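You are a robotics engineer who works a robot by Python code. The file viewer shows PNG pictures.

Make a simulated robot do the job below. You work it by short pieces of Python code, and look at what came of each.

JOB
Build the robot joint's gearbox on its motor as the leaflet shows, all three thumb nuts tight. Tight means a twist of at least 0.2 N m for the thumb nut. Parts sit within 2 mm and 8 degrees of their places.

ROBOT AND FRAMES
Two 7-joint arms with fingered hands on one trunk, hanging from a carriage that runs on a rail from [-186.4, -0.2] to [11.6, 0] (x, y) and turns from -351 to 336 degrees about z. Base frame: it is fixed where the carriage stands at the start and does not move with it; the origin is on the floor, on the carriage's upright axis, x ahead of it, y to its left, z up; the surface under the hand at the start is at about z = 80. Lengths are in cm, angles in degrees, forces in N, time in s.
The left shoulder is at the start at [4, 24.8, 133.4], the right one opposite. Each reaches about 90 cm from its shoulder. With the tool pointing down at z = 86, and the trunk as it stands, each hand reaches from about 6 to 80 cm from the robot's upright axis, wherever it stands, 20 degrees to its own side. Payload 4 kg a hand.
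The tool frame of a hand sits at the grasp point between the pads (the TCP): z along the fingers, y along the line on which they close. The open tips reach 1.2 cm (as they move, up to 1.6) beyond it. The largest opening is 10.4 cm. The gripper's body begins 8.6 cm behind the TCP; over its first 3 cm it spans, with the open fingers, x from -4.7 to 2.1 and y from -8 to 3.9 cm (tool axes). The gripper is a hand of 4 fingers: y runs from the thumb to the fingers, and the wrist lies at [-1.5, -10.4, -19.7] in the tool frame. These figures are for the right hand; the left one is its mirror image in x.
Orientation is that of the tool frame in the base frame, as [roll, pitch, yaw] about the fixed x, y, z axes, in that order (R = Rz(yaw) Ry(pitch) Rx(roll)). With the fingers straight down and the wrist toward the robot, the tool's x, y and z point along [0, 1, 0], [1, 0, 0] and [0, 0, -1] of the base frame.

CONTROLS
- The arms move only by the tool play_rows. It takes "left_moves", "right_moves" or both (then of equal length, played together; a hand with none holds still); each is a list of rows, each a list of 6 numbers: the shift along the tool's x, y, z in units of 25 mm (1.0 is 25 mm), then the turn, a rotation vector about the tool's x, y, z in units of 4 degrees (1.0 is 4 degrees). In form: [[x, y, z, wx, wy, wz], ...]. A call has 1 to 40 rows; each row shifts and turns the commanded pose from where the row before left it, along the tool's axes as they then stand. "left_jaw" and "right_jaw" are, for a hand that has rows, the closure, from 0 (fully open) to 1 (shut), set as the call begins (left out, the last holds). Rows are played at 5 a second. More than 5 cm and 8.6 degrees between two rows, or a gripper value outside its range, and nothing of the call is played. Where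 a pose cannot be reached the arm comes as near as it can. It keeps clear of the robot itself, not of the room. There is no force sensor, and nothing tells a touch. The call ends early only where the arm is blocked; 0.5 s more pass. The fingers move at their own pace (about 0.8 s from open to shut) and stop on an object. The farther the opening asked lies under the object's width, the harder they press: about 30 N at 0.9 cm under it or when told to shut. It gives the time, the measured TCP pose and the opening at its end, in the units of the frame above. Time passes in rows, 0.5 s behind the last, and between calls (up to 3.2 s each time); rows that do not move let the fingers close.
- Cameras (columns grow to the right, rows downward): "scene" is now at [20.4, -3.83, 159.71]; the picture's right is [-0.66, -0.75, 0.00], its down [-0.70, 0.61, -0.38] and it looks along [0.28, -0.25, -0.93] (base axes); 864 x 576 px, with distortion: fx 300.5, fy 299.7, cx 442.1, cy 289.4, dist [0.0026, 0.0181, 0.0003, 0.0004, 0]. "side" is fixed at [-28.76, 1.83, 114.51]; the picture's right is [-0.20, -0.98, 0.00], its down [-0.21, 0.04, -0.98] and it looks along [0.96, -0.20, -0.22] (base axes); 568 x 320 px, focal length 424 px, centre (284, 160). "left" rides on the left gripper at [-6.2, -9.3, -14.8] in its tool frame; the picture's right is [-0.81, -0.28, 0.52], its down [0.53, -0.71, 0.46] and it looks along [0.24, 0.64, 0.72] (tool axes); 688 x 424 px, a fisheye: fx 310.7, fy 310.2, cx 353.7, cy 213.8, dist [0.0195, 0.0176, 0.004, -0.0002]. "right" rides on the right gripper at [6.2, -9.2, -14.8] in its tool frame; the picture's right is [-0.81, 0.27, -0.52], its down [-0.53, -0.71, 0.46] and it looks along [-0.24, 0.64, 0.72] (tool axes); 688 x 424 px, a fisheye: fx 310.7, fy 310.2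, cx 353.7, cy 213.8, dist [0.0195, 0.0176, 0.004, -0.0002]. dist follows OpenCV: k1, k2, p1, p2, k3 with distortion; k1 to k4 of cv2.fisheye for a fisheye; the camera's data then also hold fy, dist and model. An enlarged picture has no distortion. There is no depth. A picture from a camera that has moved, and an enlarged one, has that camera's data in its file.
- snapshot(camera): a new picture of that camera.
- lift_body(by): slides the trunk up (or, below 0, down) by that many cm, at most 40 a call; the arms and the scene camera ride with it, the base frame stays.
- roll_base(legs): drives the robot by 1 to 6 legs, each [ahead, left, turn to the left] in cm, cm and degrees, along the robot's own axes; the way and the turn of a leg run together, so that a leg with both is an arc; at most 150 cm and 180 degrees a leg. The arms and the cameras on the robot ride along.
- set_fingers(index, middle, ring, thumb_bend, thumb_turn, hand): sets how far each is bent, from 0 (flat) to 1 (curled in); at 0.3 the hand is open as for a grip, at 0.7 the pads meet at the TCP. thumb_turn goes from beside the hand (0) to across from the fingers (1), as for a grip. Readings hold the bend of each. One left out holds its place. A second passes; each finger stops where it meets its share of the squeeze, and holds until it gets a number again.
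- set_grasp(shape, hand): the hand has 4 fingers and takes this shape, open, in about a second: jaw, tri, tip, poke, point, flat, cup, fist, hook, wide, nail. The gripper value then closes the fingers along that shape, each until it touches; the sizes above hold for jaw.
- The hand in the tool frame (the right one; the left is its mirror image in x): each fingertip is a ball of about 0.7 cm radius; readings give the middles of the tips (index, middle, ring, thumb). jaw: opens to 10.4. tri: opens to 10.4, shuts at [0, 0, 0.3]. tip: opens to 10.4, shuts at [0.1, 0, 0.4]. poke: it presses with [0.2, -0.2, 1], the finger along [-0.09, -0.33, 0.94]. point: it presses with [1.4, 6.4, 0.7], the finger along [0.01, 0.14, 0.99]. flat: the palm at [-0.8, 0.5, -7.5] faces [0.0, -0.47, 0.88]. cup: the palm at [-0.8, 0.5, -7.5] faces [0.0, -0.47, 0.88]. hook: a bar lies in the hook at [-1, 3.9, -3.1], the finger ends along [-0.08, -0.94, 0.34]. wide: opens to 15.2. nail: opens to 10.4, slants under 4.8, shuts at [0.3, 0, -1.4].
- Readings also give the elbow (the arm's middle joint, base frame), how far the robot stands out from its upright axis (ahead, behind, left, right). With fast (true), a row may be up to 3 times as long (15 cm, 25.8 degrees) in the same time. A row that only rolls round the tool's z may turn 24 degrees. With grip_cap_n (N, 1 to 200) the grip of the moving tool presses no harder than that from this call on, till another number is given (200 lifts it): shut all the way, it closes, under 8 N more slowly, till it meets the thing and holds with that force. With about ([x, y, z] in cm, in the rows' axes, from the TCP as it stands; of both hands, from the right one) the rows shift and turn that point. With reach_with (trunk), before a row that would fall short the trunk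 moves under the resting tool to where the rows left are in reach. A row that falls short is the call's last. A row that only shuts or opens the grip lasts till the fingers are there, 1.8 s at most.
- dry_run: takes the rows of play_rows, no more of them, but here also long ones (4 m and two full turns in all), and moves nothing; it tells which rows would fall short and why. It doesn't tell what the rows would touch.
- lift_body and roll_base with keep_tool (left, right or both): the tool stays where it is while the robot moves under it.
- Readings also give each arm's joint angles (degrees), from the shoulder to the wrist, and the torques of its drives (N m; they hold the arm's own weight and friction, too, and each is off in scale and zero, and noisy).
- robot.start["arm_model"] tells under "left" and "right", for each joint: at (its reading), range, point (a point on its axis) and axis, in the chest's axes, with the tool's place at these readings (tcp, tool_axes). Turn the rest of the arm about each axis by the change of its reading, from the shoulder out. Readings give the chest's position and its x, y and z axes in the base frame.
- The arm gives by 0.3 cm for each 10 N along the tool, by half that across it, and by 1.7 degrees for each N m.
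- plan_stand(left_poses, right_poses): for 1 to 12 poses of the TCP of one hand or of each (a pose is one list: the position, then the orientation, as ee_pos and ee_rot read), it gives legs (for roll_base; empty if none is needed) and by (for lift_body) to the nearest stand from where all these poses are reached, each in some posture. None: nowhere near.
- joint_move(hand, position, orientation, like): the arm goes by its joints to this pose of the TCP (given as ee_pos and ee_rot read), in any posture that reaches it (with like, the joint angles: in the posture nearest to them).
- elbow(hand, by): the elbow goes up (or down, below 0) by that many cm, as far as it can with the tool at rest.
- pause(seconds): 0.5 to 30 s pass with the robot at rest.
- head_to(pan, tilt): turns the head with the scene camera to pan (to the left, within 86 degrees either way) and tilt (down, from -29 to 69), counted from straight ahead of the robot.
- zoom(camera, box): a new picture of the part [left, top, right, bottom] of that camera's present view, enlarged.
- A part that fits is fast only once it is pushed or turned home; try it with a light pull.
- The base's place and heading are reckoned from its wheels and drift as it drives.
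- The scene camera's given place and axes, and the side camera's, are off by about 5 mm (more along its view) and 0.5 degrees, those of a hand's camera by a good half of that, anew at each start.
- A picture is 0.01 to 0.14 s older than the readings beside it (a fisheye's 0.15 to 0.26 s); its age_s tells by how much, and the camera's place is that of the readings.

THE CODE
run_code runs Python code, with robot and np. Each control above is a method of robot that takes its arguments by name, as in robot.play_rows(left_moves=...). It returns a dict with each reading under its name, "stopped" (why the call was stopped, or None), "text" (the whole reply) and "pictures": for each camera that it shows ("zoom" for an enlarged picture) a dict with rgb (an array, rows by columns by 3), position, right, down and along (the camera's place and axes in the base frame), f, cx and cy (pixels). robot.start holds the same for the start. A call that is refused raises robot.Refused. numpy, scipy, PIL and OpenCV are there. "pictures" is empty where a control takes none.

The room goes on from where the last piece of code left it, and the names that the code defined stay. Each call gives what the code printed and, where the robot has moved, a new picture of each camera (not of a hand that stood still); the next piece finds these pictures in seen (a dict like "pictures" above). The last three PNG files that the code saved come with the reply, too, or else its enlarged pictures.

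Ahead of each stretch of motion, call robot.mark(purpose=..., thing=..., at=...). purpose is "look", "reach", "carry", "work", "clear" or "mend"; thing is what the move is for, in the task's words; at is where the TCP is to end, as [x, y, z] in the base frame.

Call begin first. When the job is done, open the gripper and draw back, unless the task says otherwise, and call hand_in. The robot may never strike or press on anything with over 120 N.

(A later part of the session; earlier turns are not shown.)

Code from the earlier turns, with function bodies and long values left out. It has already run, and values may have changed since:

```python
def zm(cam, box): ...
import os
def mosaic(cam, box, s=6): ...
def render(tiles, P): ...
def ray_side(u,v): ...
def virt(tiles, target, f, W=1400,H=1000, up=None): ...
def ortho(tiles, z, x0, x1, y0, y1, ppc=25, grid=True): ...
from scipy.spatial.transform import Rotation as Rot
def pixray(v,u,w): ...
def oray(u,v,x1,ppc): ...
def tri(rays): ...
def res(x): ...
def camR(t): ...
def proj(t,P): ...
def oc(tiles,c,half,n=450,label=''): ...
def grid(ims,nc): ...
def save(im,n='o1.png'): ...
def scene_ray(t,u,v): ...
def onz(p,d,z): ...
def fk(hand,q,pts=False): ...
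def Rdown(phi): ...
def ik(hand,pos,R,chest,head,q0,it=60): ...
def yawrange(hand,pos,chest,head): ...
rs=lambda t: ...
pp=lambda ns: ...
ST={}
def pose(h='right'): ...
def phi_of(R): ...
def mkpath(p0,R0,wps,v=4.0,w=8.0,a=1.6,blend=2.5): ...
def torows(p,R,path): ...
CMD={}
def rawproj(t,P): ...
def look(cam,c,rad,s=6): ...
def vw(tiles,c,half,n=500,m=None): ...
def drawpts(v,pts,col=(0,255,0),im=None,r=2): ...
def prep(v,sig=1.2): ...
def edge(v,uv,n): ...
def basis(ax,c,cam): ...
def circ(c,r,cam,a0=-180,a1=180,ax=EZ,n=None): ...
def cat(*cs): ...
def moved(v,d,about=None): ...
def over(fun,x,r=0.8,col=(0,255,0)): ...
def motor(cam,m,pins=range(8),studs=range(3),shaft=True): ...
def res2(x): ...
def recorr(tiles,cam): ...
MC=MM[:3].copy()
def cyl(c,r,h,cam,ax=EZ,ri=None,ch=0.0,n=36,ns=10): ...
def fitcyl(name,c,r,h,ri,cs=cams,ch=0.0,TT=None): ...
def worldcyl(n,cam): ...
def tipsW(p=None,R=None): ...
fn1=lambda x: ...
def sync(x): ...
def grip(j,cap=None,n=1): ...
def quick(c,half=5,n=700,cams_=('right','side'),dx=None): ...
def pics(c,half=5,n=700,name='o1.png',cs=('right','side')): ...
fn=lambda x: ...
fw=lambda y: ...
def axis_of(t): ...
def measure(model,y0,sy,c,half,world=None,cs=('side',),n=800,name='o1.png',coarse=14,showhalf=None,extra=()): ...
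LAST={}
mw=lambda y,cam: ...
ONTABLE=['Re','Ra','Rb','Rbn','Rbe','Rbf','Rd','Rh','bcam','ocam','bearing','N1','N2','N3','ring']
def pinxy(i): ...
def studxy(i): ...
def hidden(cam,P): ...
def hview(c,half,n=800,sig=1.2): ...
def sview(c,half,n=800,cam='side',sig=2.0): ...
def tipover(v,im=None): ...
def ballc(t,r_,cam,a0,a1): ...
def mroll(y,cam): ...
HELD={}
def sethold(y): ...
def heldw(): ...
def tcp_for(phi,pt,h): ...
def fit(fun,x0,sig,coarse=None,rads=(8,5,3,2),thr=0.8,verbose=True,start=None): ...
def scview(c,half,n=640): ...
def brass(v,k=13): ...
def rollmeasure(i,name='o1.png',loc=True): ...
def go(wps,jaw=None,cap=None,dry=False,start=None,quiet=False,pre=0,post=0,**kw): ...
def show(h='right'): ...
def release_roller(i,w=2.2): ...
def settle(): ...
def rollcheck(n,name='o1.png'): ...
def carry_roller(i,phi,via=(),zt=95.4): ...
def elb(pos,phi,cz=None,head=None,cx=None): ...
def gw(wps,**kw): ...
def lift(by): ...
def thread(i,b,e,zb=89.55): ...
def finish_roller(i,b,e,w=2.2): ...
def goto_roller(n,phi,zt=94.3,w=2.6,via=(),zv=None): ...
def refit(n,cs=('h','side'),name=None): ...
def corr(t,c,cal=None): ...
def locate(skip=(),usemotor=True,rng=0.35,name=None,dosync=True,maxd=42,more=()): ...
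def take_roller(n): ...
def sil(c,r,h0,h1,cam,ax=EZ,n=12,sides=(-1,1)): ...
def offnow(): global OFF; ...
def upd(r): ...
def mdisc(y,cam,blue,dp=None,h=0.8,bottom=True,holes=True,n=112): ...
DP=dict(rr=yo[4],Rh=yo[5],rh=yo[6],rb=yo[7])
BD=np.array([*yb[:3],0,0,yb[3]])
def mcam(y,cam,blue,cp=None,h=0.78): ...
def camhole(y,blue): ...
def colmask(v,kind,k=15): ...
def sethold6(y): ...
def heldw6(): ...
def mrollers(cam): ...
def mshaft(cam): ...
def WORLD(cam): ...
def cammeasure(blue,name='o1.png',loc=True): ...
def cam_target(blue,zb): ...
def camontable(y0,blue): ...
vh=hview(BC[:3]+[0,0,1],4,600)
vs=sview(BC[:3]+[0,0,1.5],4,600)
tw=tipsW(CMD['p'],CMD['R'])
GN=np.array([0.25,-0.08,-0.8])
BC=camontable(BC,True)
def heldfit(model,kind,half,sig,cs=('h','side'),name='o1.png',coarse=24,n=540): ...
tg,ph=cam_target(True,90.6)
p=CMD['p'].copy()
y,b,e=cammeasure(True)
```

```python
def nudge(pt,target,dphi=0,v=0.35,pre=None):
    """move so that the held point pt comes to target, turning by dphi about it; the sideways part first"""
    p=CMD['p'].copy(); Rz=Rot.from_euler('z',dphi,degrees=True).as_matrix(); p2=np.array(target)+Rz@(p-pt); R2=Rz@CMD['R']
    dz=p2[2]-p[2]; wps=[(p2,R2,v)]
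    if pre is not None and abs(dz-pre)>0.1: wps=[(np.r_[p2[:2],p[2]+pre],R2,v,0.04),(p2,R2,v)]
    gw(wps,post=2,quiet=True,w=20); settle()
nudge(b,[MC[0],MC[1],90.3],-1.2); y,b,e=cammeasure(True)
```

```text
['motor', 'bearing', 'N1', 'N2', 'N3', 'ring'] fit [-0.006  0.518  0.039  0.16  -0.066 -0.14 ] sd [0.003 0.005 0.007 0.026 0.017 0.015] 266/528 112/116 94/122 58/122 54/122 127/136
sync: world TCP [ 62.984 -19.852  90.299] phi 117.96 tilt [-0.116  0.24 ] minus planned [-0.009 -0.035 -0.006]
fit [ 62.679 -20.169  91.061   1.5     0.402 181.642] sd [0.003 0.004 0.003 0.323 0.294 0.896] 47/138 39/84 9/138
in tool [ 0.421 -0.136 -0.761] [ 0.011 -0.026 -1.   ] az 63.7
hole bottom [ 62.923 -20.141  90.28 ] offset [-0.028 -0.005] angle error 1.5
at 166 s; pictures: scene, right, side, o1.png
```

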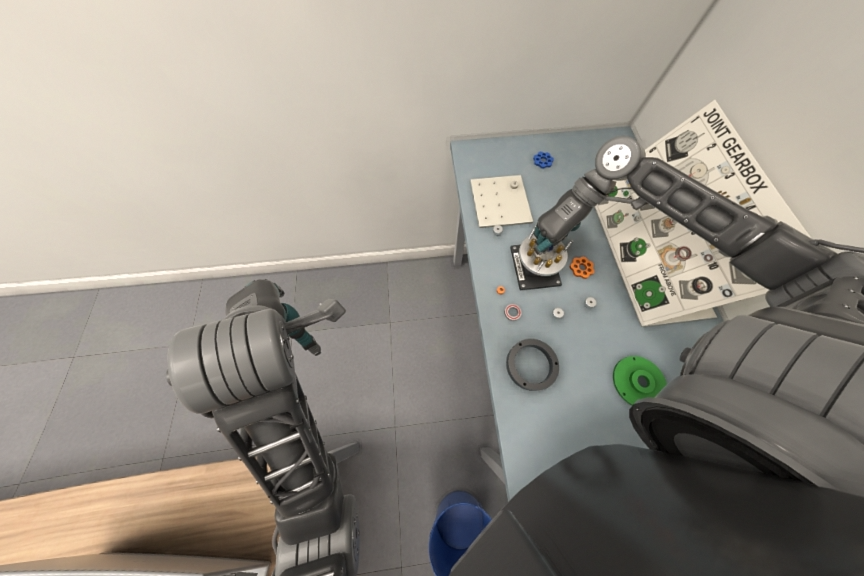

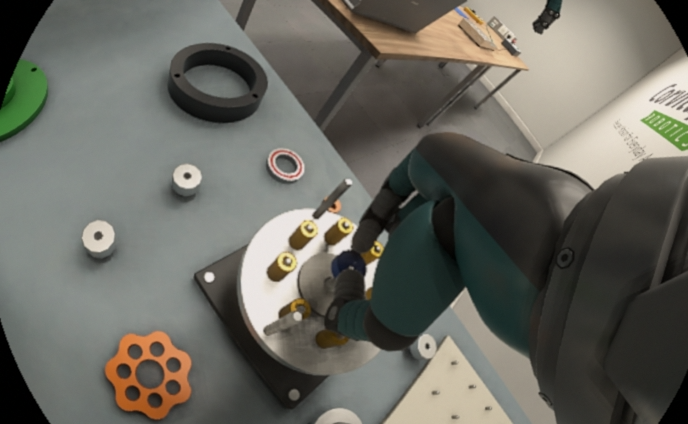

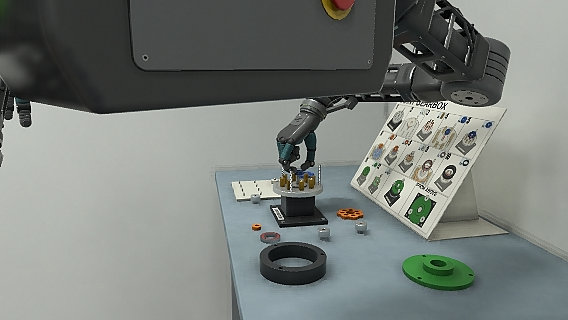

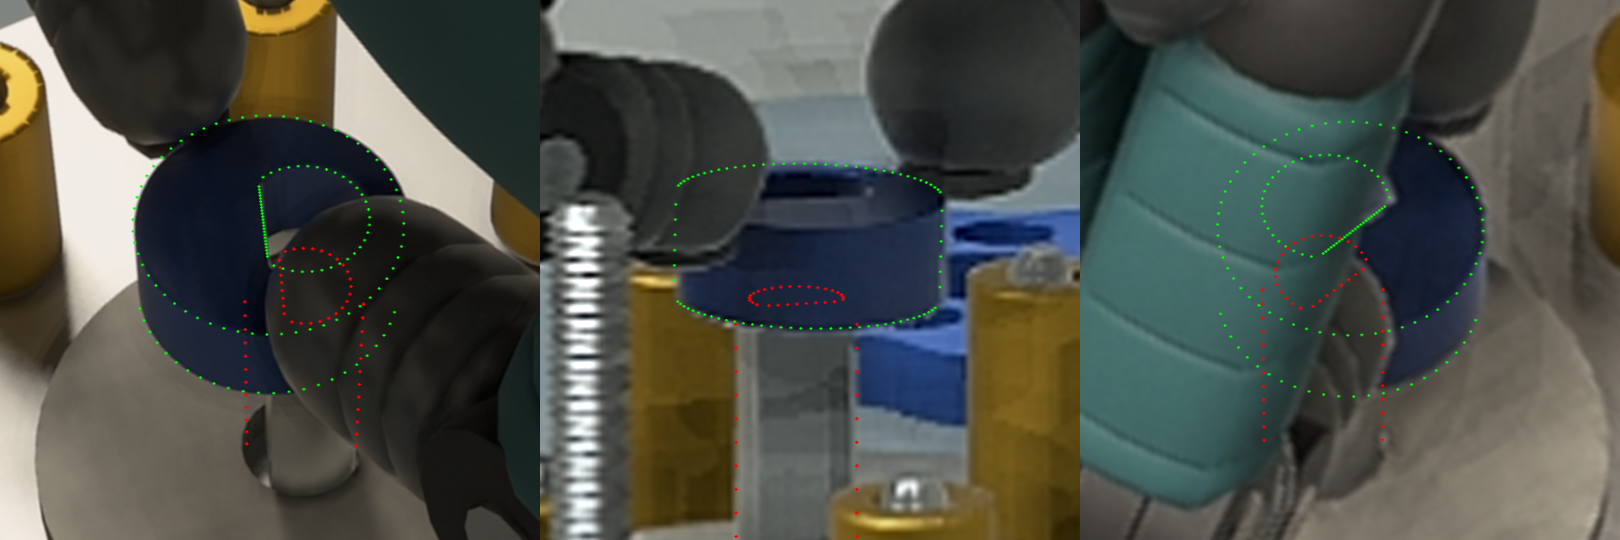

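```python
nudge(b,[MC[0],MC[1],89.55],-0.8,v=0.3,pre=-0.03); y,b,e=cammeasure(True); show()
```

```text
['motor', 'bearing', 'N1', 'N2', 'N3', 'ring'] fit [0.021 0.475 0.033 0.118 0.032 0.064] sd [0.003 0.005 0.007 0.025 0.017 0.015] 248/528 111/116 89/122 62/122 60/122 123/136
sync: world TCP [ 63.001 -19.835  89.533] phi 116.96 tilt [-0.108  0.254] minus planned [-0.015  0.013 -0.035]
fit [ 62.688 -20.164  90.305   1.689  -0.182 179.826] sd [0.003 0.004 0.003 0.359 0.277 1.157] 57/138 38/84 12/138
in tool [ 0.431 -0.151 -0.77 ] [ 0.021 -0.024 -0.999] az 62.9
hole bottom [ 62.941 -20.142  89.526] offset [-0.011 -0.005] angle error -0.3
 t 167.9 [62.98, -20.31, 89.5] [-179.9, -0.3, -153.1] w 1.35 tips [[0.32, 1.34, -1.3], [-0.86, -0.25, -5.7], [0.29, -1.66, -1.56]] q [-39.2, 58.2, 31.4, 106.5, 100.3, -83.0, -87.0] elb [38.32, -46.09, 113.13]
at 168 s; pictures: scene, right, side, o1.png
```

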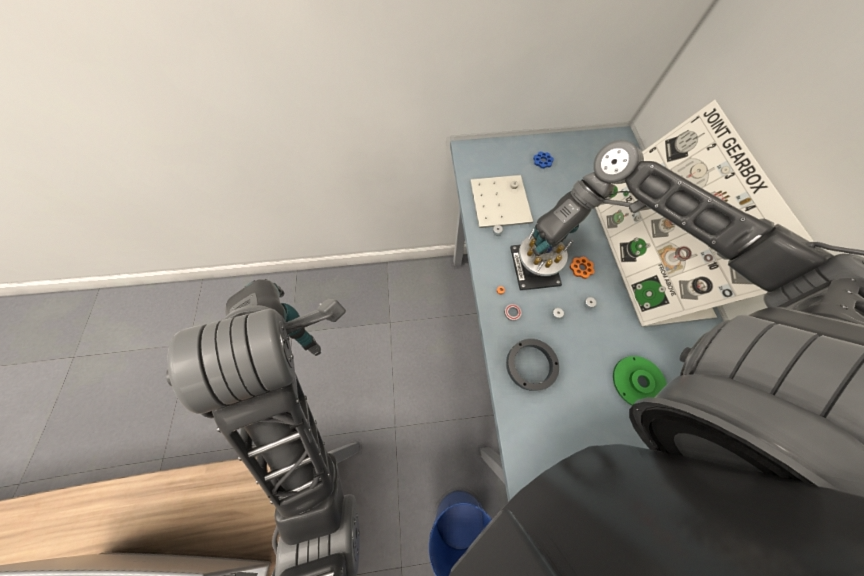

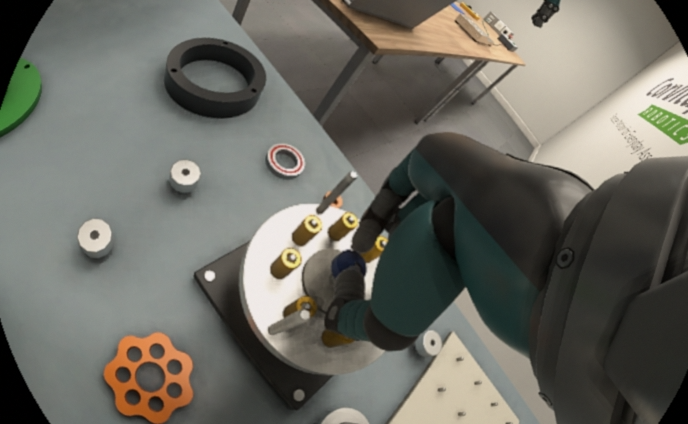

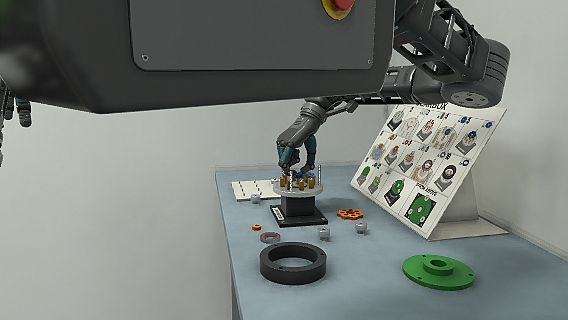

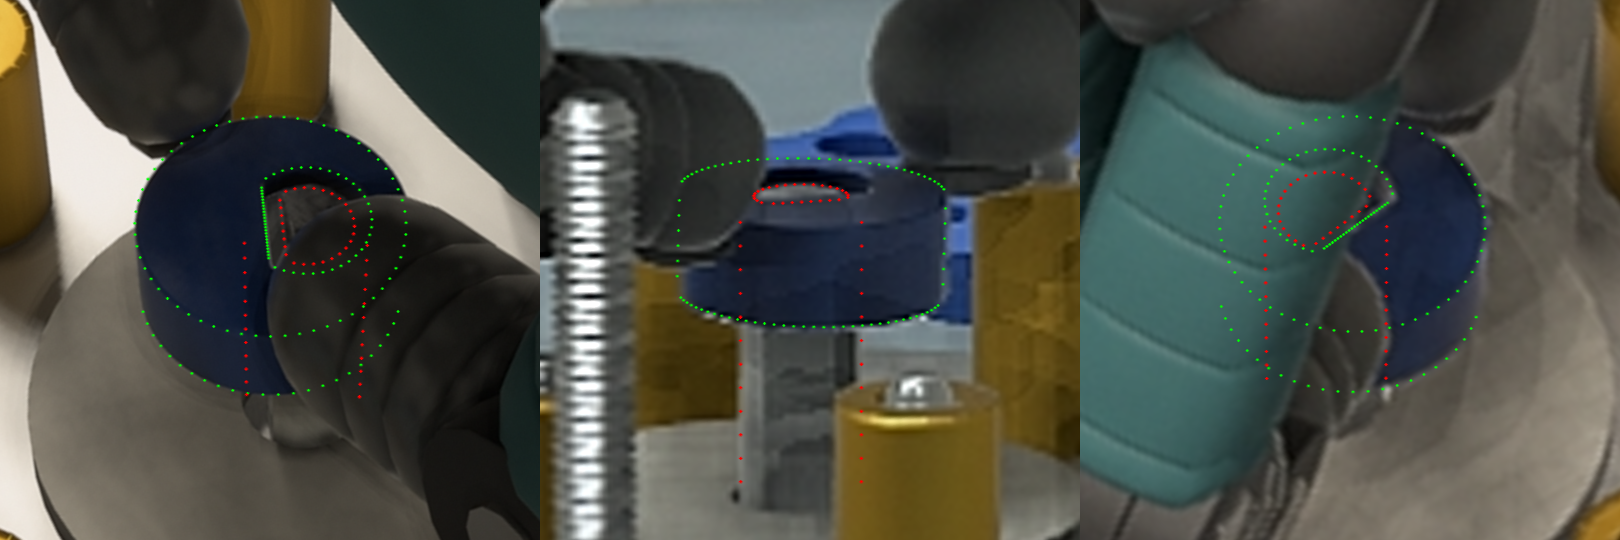

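```python
t=np.linspace(0,2*np.pi,4000); pp_=np.stack([3.6*np.cos(t)+0.25*np.cos(8*t),3.6*np.sin(t)+0.25*np.sin(8*t)],1); dd=np.stack([-3.6*np.sin(t)-2*np.sin(8*t),3.6*np.cos(t)+2*np.cos(8*t)],1); dd/=np.linalg.norm(dd,axis=1)[:,None]
OUT=pp_-DP['rr']*np.stack([dd[:,1],-dd[:,0]],1); a=np.radians(-12.857); yy=OUT@[np.cos(a),np.sin(a)]; xx=OUT@[-np.sin(a),np.cos(a)]
print([(round(x0,2),round(yy[(abs(xx-x0)<0.5)].max(),2),round(yy[(abs(xx-x0)<0.5)].min(),2)) for x0 in np.arange(-1.3,0,0.15)])
robot.mark(purpose='clear',thing='blue cam',at=[63,-19.8,93.5])
upd(robot.play_rows(right_moves=[[0]*6],right_jaw=1-2.4/10.4))
p=CMD['p'].copy(); gw([(p+[0,0,3.6],None,1.8)],quiet=True)
vs=sview(MC+[0,0,1.5],4,540); save(drawpts(vs,mcam([MC[0]-0.25,MC[1],88.68,0,0,180],vs['position'],True)[0],r=0.6))
```

```text
[(np.float64(-1.3), np.float64(2.67), np.float64(-2.67)), (np.float64(-1.15), np.float64(2.67), np.float64(-2.67)), (np.float64(-1.0), np.float64(2.67), np.float64(-2.67)), (np.float64(-0.85), np.float64(2.69), np.float64(-2.69)), (np.float64(-0.7), np.float64(2.79), np.float64(-2.79)), (np.float64(-0.55), np.float64(2.91), np.float64(-2.91)), (np.float64(-0.4), np.float64(3.01), np.float64(-3.01)), (np.float64(-0.25), np.float64(3.07), np.float64(-3.07)), (np.float64(-0.1), np.float64(3.1), np.float64(-3.1))]
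at 170 s; pictures: scene, right, side, o1.png
```

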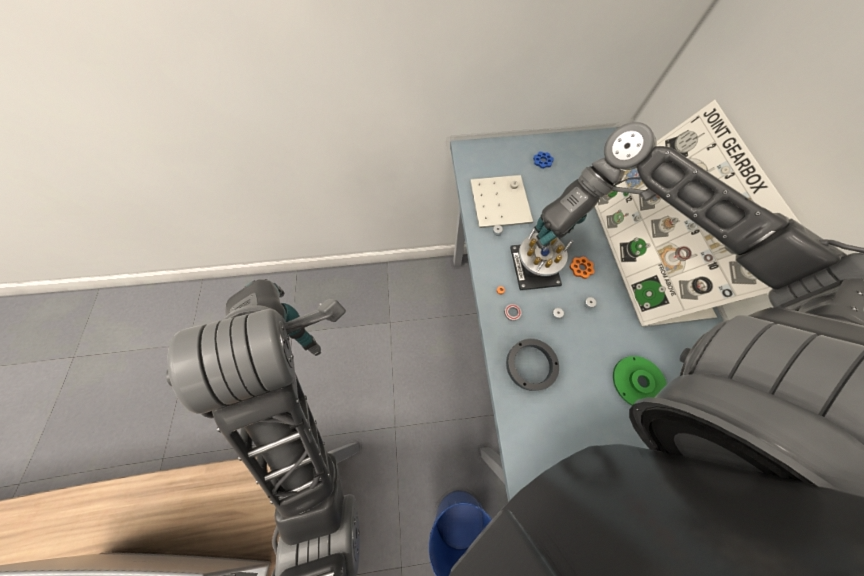

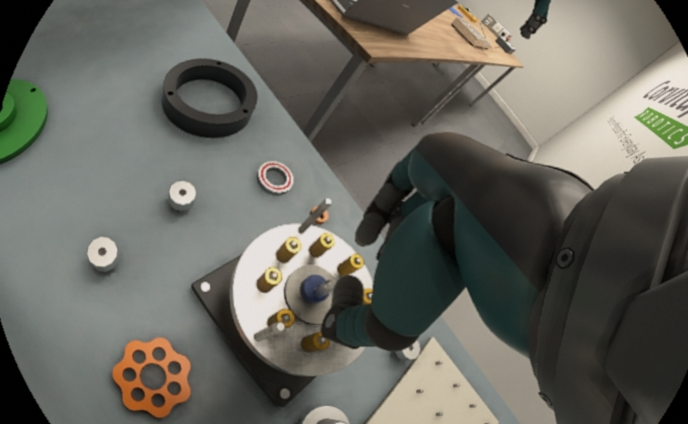

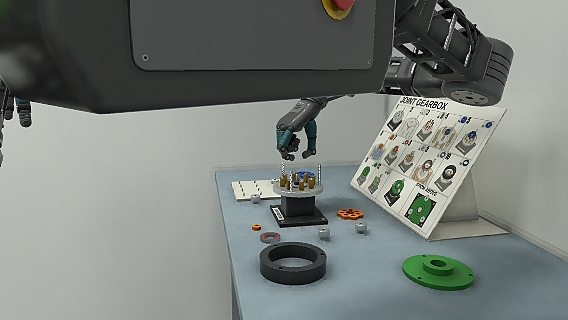

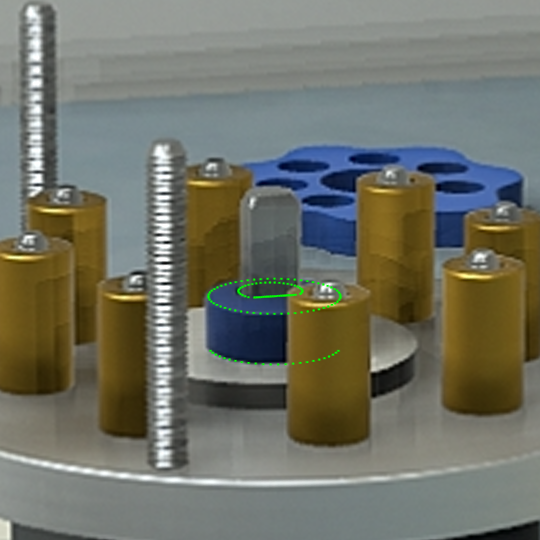

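```python
GD=np.array([1.25,-0.08,-0.81]); ph=BD[5]-12.86; tg=BD[:3]-Rdown(ph)@GD; p=CMD['p'].copy()
robot.mark(purpose='reach',thing='blue disc',at=list(map(float,tg)))
gw([([70,-22,94],85,None,3),([tg[0]-2,tg[1],89],ph+3,None,4),(tg+[0,0,4],ph,None,1),(tg+[0,0,1.8],ph,1.5)],jaw=1-5.6/10.4,post=2); settle()
x=locate(more=[(BD[:3],4,lambda cam:mdisc(BD,cam,True))]); print(CMD['R'].T@(BD[:3]-CMD['p']))
def discover(D,blue):
    vh=hview(D[:3]+[0,0,0.8],5,640); vs=sview(D[:3]+[0,0,1.5],5,640); save(np.hstack([drawpts(v,mdisc(D,v['position'],blue)[0],r=0.7) for v in(vh,vs)])); return vh,vs
vh,vs=discover(BD,True)
def tipfit(vh,vs):
    tw=tipsW(CMD['p'],CMD['R'])
    for i,r_ in((0,0.7),(3,0.8)):
        f=lambda y:[(vh,ballc(y[:3],r_,vh['position'],-180,180)),(vs,ballc(y[:3],r_,vs['position'],-180,180))]
        y=fit(f,tw[i]+CMD['R']@[0.18,0,0],[.2,.2,.05],rads=(10,8,6,3,2),verbose=False); print('tip',i,CMD['R'].T@(y[:3]-CMD['p']),ST['right_fingertips'][i])
tipfit(vh,vs)
```

```text
22 rows 4.6s; target [ 98.709 -32.07   81.771] read+OFF err [-0.011 -0.309  0.009]
 t 174.9 [98.74, -32.47, 81.84] [179.8, -0.2, 86.1] w 5.61 tips [[0.0, 3.5, -0.83], [-0.85, -0.37, -4.71], [-0.06, -3.64, -0.85]] q [32.3, 51.8, -13.7, 35.2, 48.7, -40.3, 6.0] elb [54.38, -30.93, 111.13]
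['more'] fit [-0.189  0.218 -0.073 -0.044 -0.112  0.008] sd [0.01  0.006 0.018 0.121 0.123 0.089] 259/300
sync: world TCP [ 98.551 -32.242  81.767] phi -3.89 tilt [ 0.135 -0.425] minus planned [-0.158 -0.171 -0.003]
[1.429 0.06  0.991]
tip 0 [ 0.261  3.432 -0.831] [0.0, 3.5, -0.83]
tip 3 [ 0.238 -3.639 -0.869] [-0.06, -3.64, -0.85]
at 175 s; pictures: scene, right, side, o1.png
```

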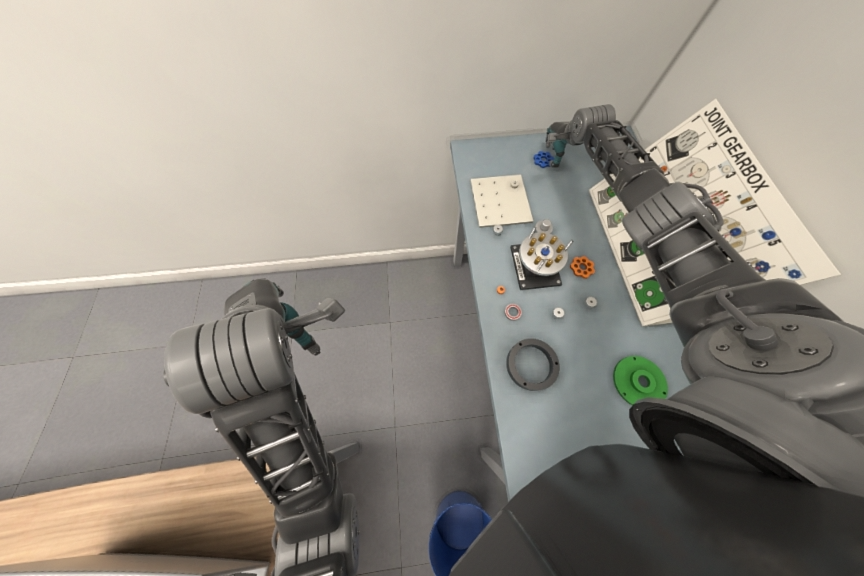

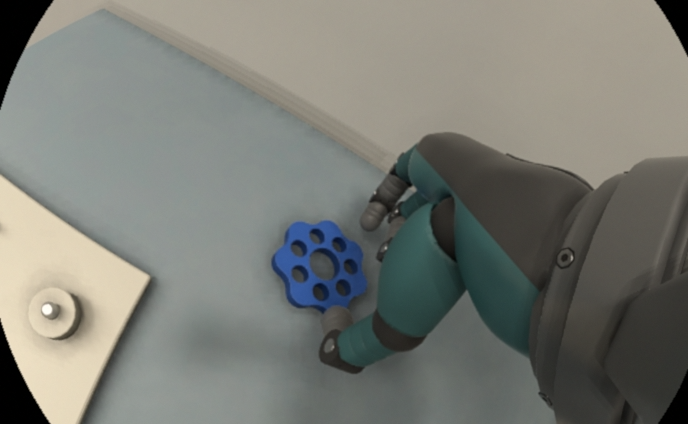

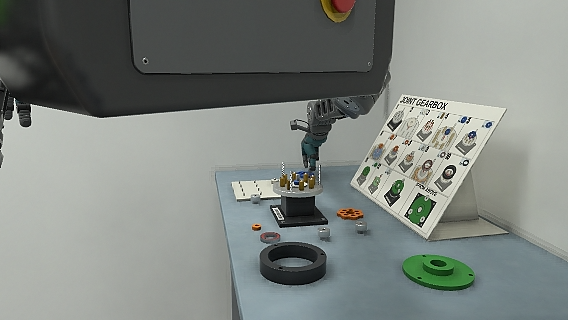

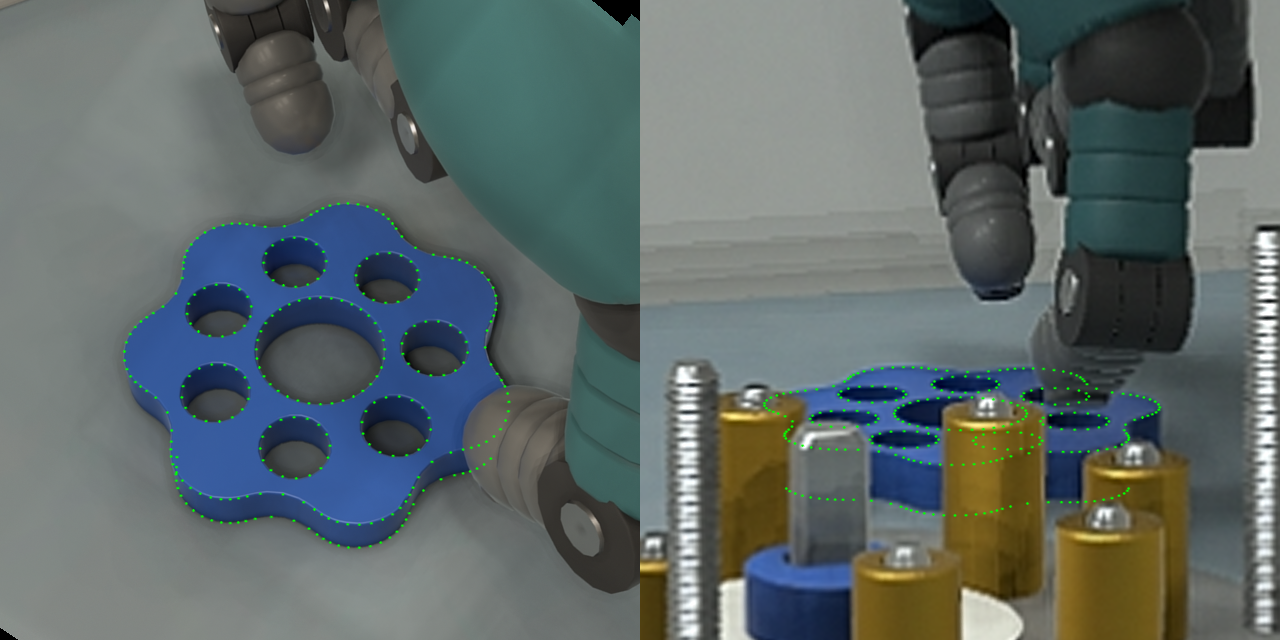

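```python
GD=np.array([1.22,-0.08,-0.78]); tg=BD[:3]-Rdown(ph)@GD
gw([(tg+[0,0,1.3],ph,0.8,0.2),(tg,ph,0.6)],post=2); settle()
x=locate(more=[(BD[:3],4,lambda cam:mdisc(BD,cam,True))]); c=CMD['R'].T@(BD[:3]-CMD['p']); print(c)
vh,vs=discover(BD,True); os.rename('o1.png','o2.png')
if np.linalg.norm(c-GD)<0.2:
    upd(robot.play_rows(right_moves=[[0]*6],right_jaw=1.0,grip_cap_n=6)); show(); sethold6(BD)
    robot.mark(purpose='carry',thing='blue disc',at=[62.7,-21.2,89.3])
    p=CMD['p'].copy(); gw([(p+[0,0,1.5],None,0.7)],post=2); settle()
    LAST.update(x=np.r_[CMD['p']-pose()[0],0,0,0],p=pose()[0])
    y=heldfit(lambda y,c:mdisc(y,c,True),'blue',4.2,[.15,.15,.15,3,3,3],n=640)
```

```text
6 rows 1.7s; target [ 98.711 -32.04   80.001] read+OFF err [ 0.157 -0.049 -0.01 ]
 t 177.1 [98.91, -32.18, 80.05] [-179.8, 0.2, 86.1] w 5.59 tips [[0.0, 3.5, -0.83], [-0.85, -0.37, -4.71], [-0.06, -3.64, -0.85]] q [37.5, 48.8, -14.7, 26.8, 48.5, -37.6, 1.1] elb [55.17, -28.57, 111.15]
['more'] fit [-0.191  0.078 -0.029 -0.047 -0.138 -0.007] sd [0.011 0.007 0.016 0.121 0.119 0.089] 249/300
sync: world TCP [ 98.719 -32.082  80.011] phi -3.91 tilt [-0.226  0.175] minus planned [ 0.008 -0.041  0.01 ]
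[ 1.258 -0.092 -0.775]
 t 178.4 [98.92, -32.16, 80.04] [-179.7, 0.2, 86.1] w 5.13 tips [[0.12, 2.96, -1.19], [-0.88, -0.35, -4.99], [0.02, -3.2, -1.2]] q [37.5, 48.8, -14.7, 26.7, 48.5, -37.6, 1.1] elb [55.43, -28.74, 111.0]
in tool [ 1.258 -0.092 -0.775] [-0.004 -0.003 -1.   ] az 12.8
5 rows 1.1s; target [ 98.719 -32.082  81.511] read+OFF err [ 0.149 -0.148 -0.05 ]
 t 179.5 [98.91, -32.32, 81.52] [-179.7, 0.2, 86.1] w 5.01 tips [[0.11, 3.0, -1.3], [-0.96, -0.27, -5.79], [0.02, -3.2, -1.2]] q [34.4, 50.9, -14.2, 32.7, 48.0, -40.3, 4.7] elb [54.75, -30.43, 111.02]
fit [ 98.571 -30.689  82.149  -2.251   0.93    8.699] sd [0.009 0.007 0.007 0.243 0.177 0.254] 57/300 58/300
in tool [ 1.377 -0.244 -0.643] [ 0.036  0.011 -0.999] az 12.6
at 180 s; pictures: scene, right, side, o2.png, o1.png
```

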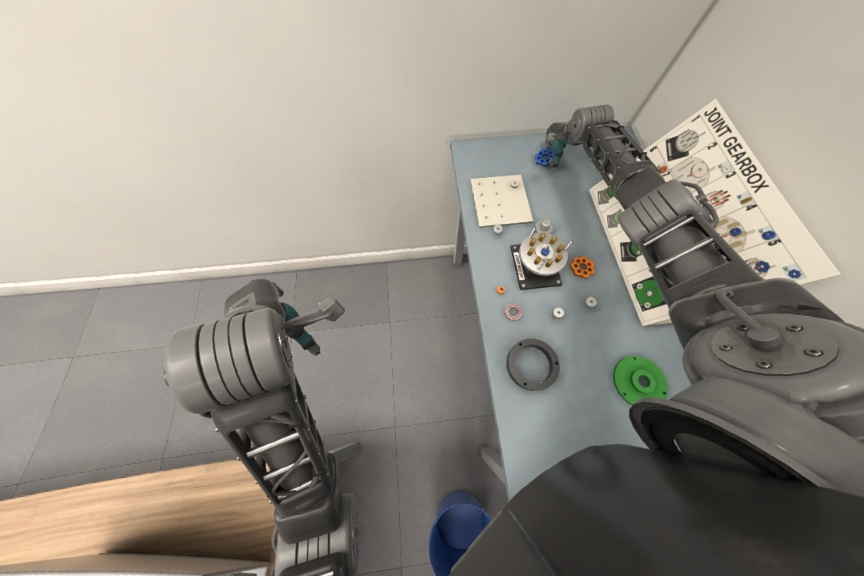

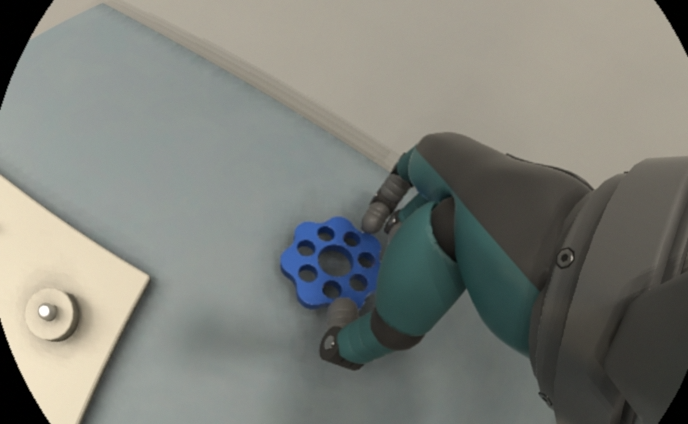

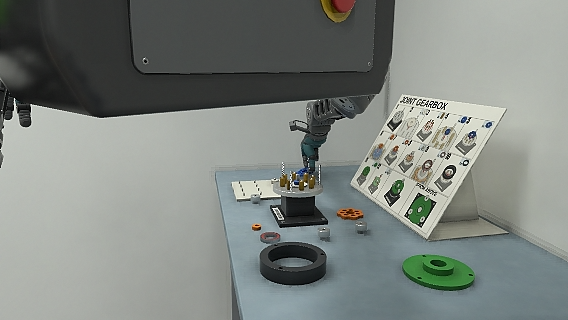

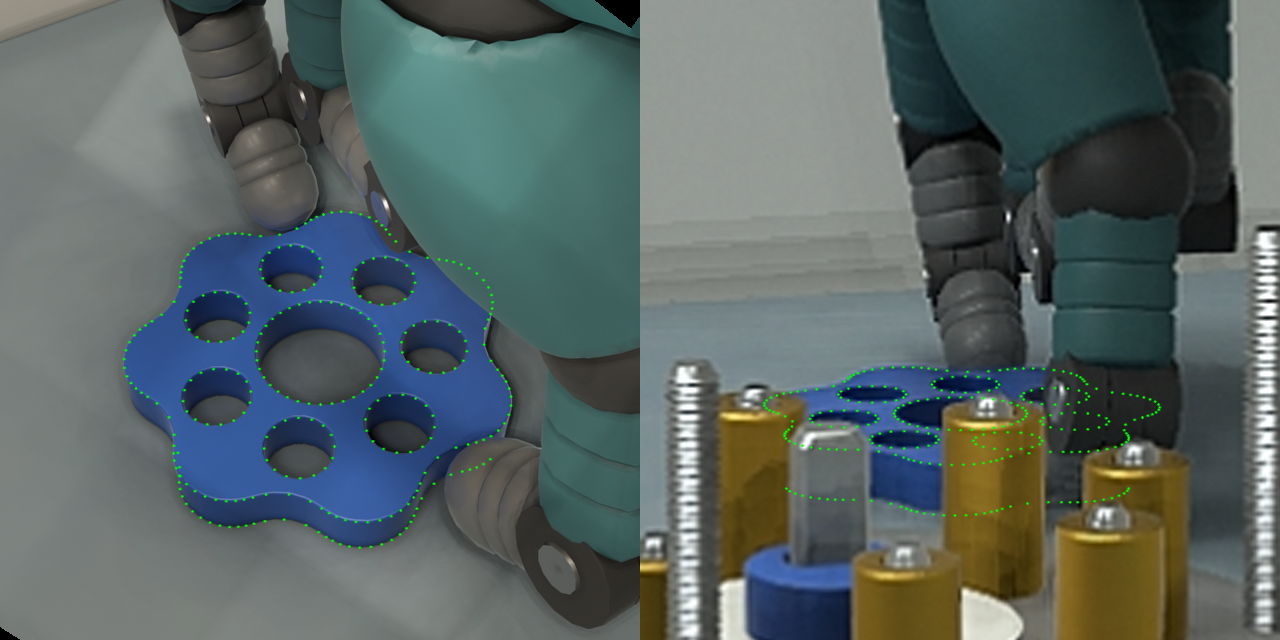

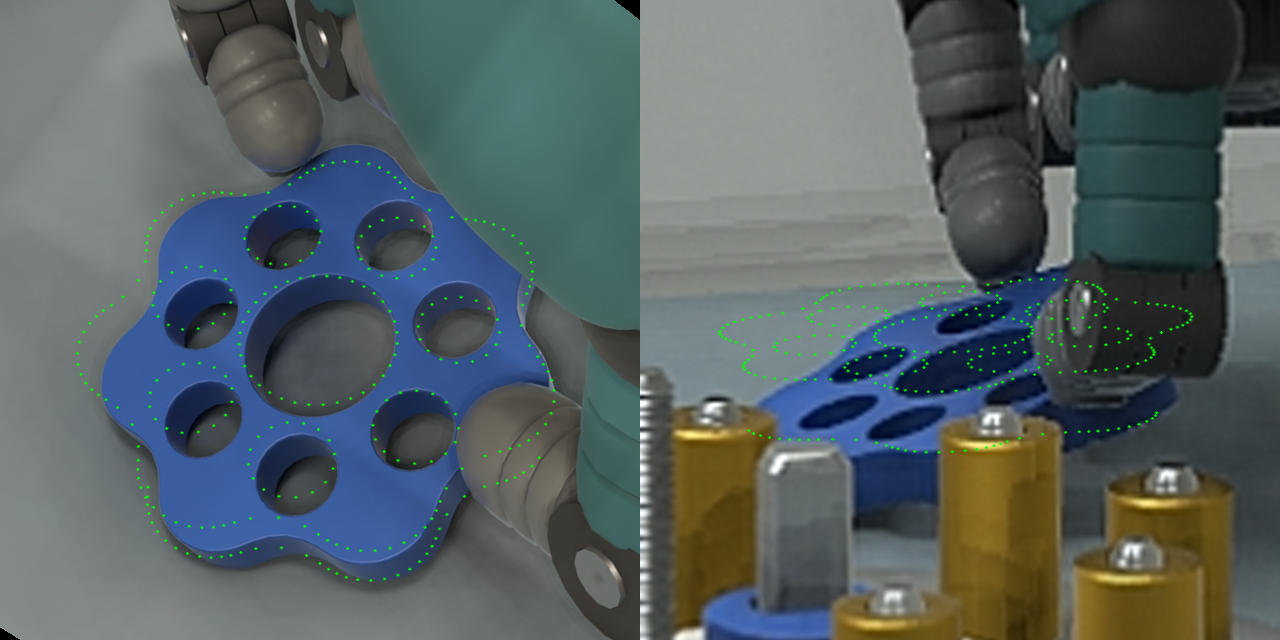

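```python
robot.mark(purpose='mend',thing='blue disc',at=[98.9,-31.0,80.35])
p=CMD['p'].copy(); gw([(p+[0,0,-1.5],None,0.6)],quiet=True)
upd(robot.play_rows(right_moves=[[0]*6],right_jaw=1-5.55/10.4)); show()
GD=np.array([0.15,-0.29,-0.44]); ph=BD[5]-2; tg=BD[:3]-Rdown(ph)@GD; p=CMD['p'].copy()
gw([(p+[0,0,1.35],None,0.8,0.2),(np.r_[tg[:2],81.3],ph,0.8)],post=2,w=16); settle()
# the disc may have shifted: fit it and the hand together, with the board's post and the side view as anchors
def disctable(D,blue):
    kind='blue' if blue else 'orange'; p,R=pose(); x0=np.r_[0.5*(CMD['p']-p)+0.5*OFFL,0,0,0]
    vh=colmask(prep(vw(look('right',D[:3],5),D[:3],4.2,700)),kind); vs=colmask(sview(D[:3],4.2,600),kind)
    f=lambda y:[(moved(vh,y[3:],p),mdisc([y[0],y[1],80.78,0,0,y[2]],vh['position'],blue)),(vs,mdisc([y[0],y[1],80.78,0,0,y[2]],vs['position'],blue))]
    y=fit(f,np.r_[D[0],D[1],D[5],x0],[.15,.15,3,.1,.1,.1,.12,.12,.12],coarse=21,rads=(8,6,5,4,3,2)); LAST.update(x=y[3:],p=p); sync(y[3:])
    D=np.array([y[0],y[1],80.78,0,0,y[2]]); print('disc',D,'in tool',CMD['R'].T@(D[:3]-CMD['p']),'az %.1f'%(D[5]-phi_of(CMD['R']))); return D
OFFL=np.array([-0.19,0.15,-0.05]); BD=disctable(BD,True); vh,vs=discover(BD,True)
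```

```text
t 182.1 [98.96, -32.24, 80.0] [-179.7, 0.4, 86.2] w 5.48 tips [[0.04, 3.32, -0.87], [-0.97, -0.27, -5.93], [-0.2, -3.38, -0.92]] q [38.2, 48.5, -14.5, 25.8, 48.4, -37.5, 0.3] elb [55.4, -28.55, 111.39]
8 rows 1.7s; target [ 99.021 -30.932  81.3  ] read+OFF err [ 0.171 -0.267  0.08 ]
 t 183.8 [99.2, -31.29, 81.44] [-179.7, 0.0, 97.1] w 5.52 tips [[0.05, 3.48, -0.87], [-0.94, -0.4, -4.63], [-0.02, -3.43, -0.81]] q [41.0, 48.5, -11.5, 22.9, 57.6, -39.9, -20.6] elb [55.99, -28.16, 111.94]
fit [ 98.751 -30.842   8.049  -0.122   0.241  -0.069   0.022  -0.054   0.004] sd [0.013 0.009 0.148 0.017 0.01  0.02 ] 218/300 139/300
sync: world TCP [ 99.058 -31.059  81.361] phi 7.10 tilt [-0.015  0.243] minus planned [ 0.037 -0.127  0.061]
disc [ 98.751 -30.842  80.78    0.      0.      8.049] in tool [ 0.253 -0.275  0.582] az 0.9
at 184 s; pictures: scene, right, side, o1.png
```

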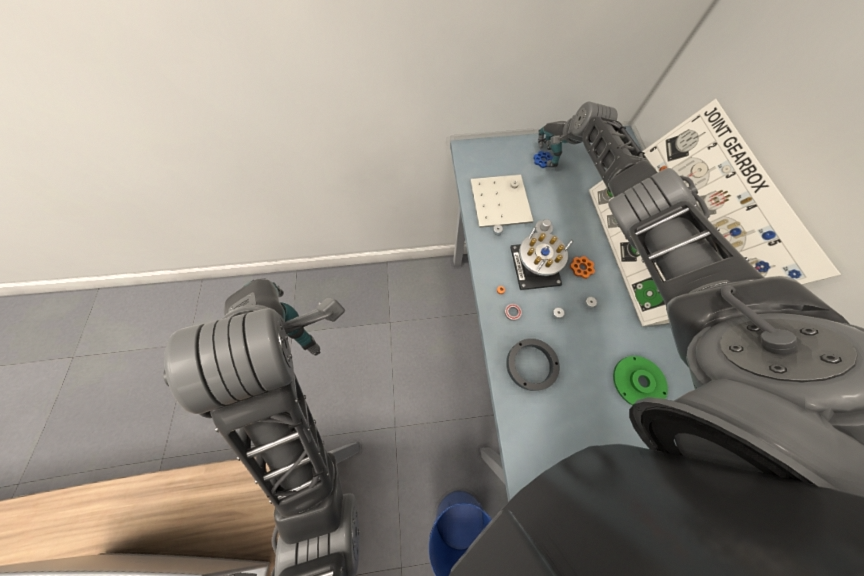

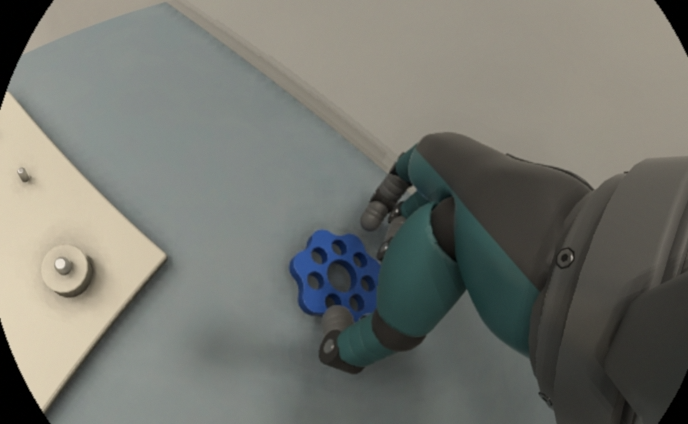

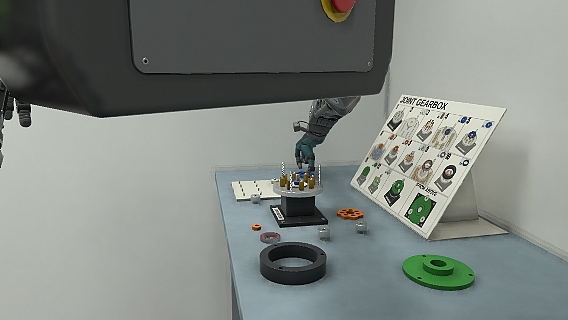

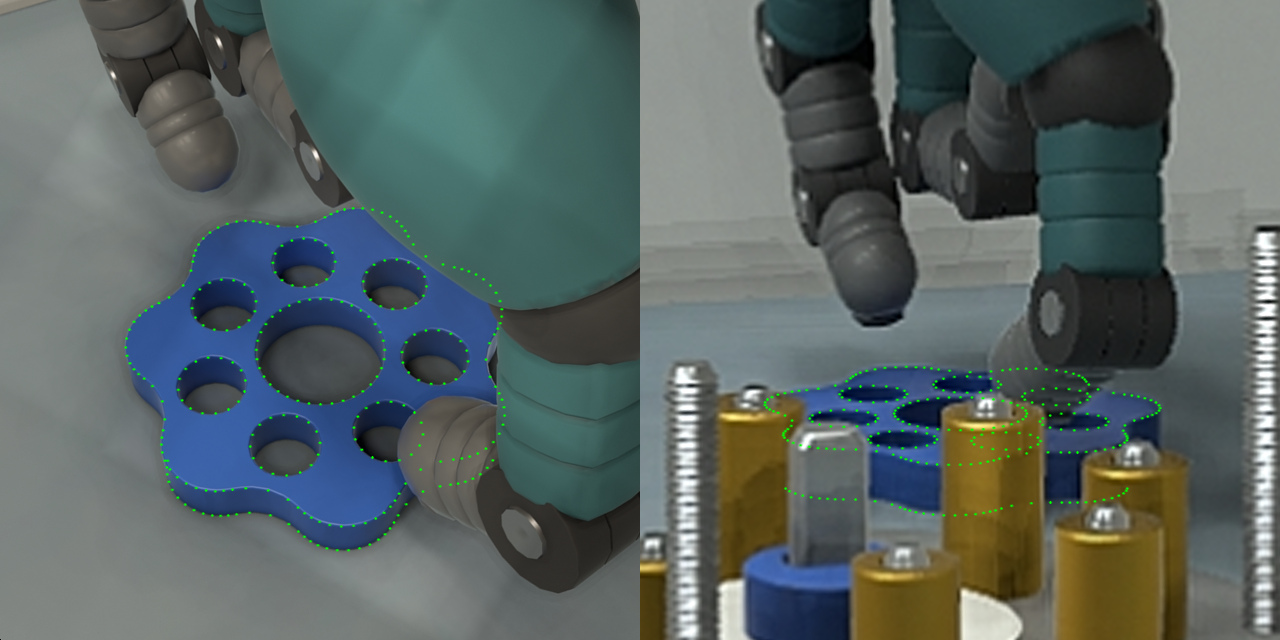

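```python
GD=np.array([0.15,-0.24,-0.5]); ph=BD[5]-2; tg=BD[:3]-Rdown(ph)@GD
gw([(tg+[0,0,0.75],ph,0.5,0.1),(tg,ph,0.4)],post=2); settle()
BD=disctable(BD,True); vh,vs=discover(BD,True); os.rename('o1.png','o2.png'); c=CMD['R'].T@(BD[:3]-CMD['p'])
if np.linalg.norm(c-GD)<0.2:
    upd(robot.play_rows(right_moves=[[0]*6],right_jaw=1.0,grip_cap_n=7)); show(); sethold6(BD)
    robot.mark(purpose='carry',thing='blue disc',at=[62.9,-20.3,89.6])
    p=CMD['p'].copy(); gw([(p+[0,0,1.5],None,0.7)],post=2); settle()
    LAST.update(x=np.r_[CMD['p']-pose()[0],0,0,0],p=pose()[0])
    y=heldfit(lambda y,c:mdisc(y,c,True),'blue',4.2,[.15,.15,.15,3,3,3],n=640)
```

```text
6 rows 1.6s; target [ 99.006 -30.965  80.28 ] read+OFF err [ 0.113 -0.264 -0.12 ]
 t 185.9 [99.13, -31.32, 80.22] [179.8, 0.0, 95.8] w 5.53 tips [[0.05, 3.48, -0.87], [-0.94, -0.4, -4.63], [-0.02, -3.53, -0.85]] q [43.7, 46.6, -11.1, 17.4, 57.1, -36.9, -22.8] elb [56.65, -27.07, 112.84]
fit [ 98.765 -30.832   7.376  -0.094   0.288   0.022   0.015  -0.024   0.006] sd [0.015 0.01  0.159 0.02  0.012 0.019] 202/300 102/300
sync: world TCP [ 99.056 -31.012  80.252] phi 5.81 tilt [-0.064 -0.234] minus planned [ 0.051 -0.047 -0.028]
disc [ 98.765 -30.832  80.78    0.      0.      7.376] in tool [ 0.208 -0.269 -0.53 ] az 1.6
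 t 187.1 [99.25, -31.3, 80.3] [179.8, 0.1, 95.8] w 5.49 tips [[-0.07, 3.27, -0.9], [-0.91, -0.29, -5.18], [-0.02, -3.38, -1.02]] q [43.7, 46.7, -11.1, 17.5, 57.0, -37.0, -22.7] elb [56.65, -27.07, 112.84]
in tool [ 0.208 -0.269 -0.53 ] [-0.002  0.004 -1.   ] az 1.6
5 rows 1.3s; target [ 99.056 -31.012  81.752] read+OFF err [0.102 0.073 0.059]
 t 188.4 [99.17, -31.03, 81.87] [179.8, 0.1, 95.8] w 5.46 tips [[0.13, 3.22, -0.91], [-0.88, -0.34, -5.81], [-0.01, -3.27, -1.03]] q [38.0, 49.1, -11.1, 27.0, 55.8, -40.0, -15.5] elb [55.44, -28.52, 111.84]
fit [ 98.821 -30.708  82.009  -0.257   1.065   7.073] sd [0.005 0.003 0.005 0.145 0.093 0.13 ] 216/300 124/300
in tool [ 0.327 -0.202 -0.259] [ 0.001  0.023 -1.   ] az 1.3
at 189 s; pictures: scene, right, side, o2.png, o1.png
```

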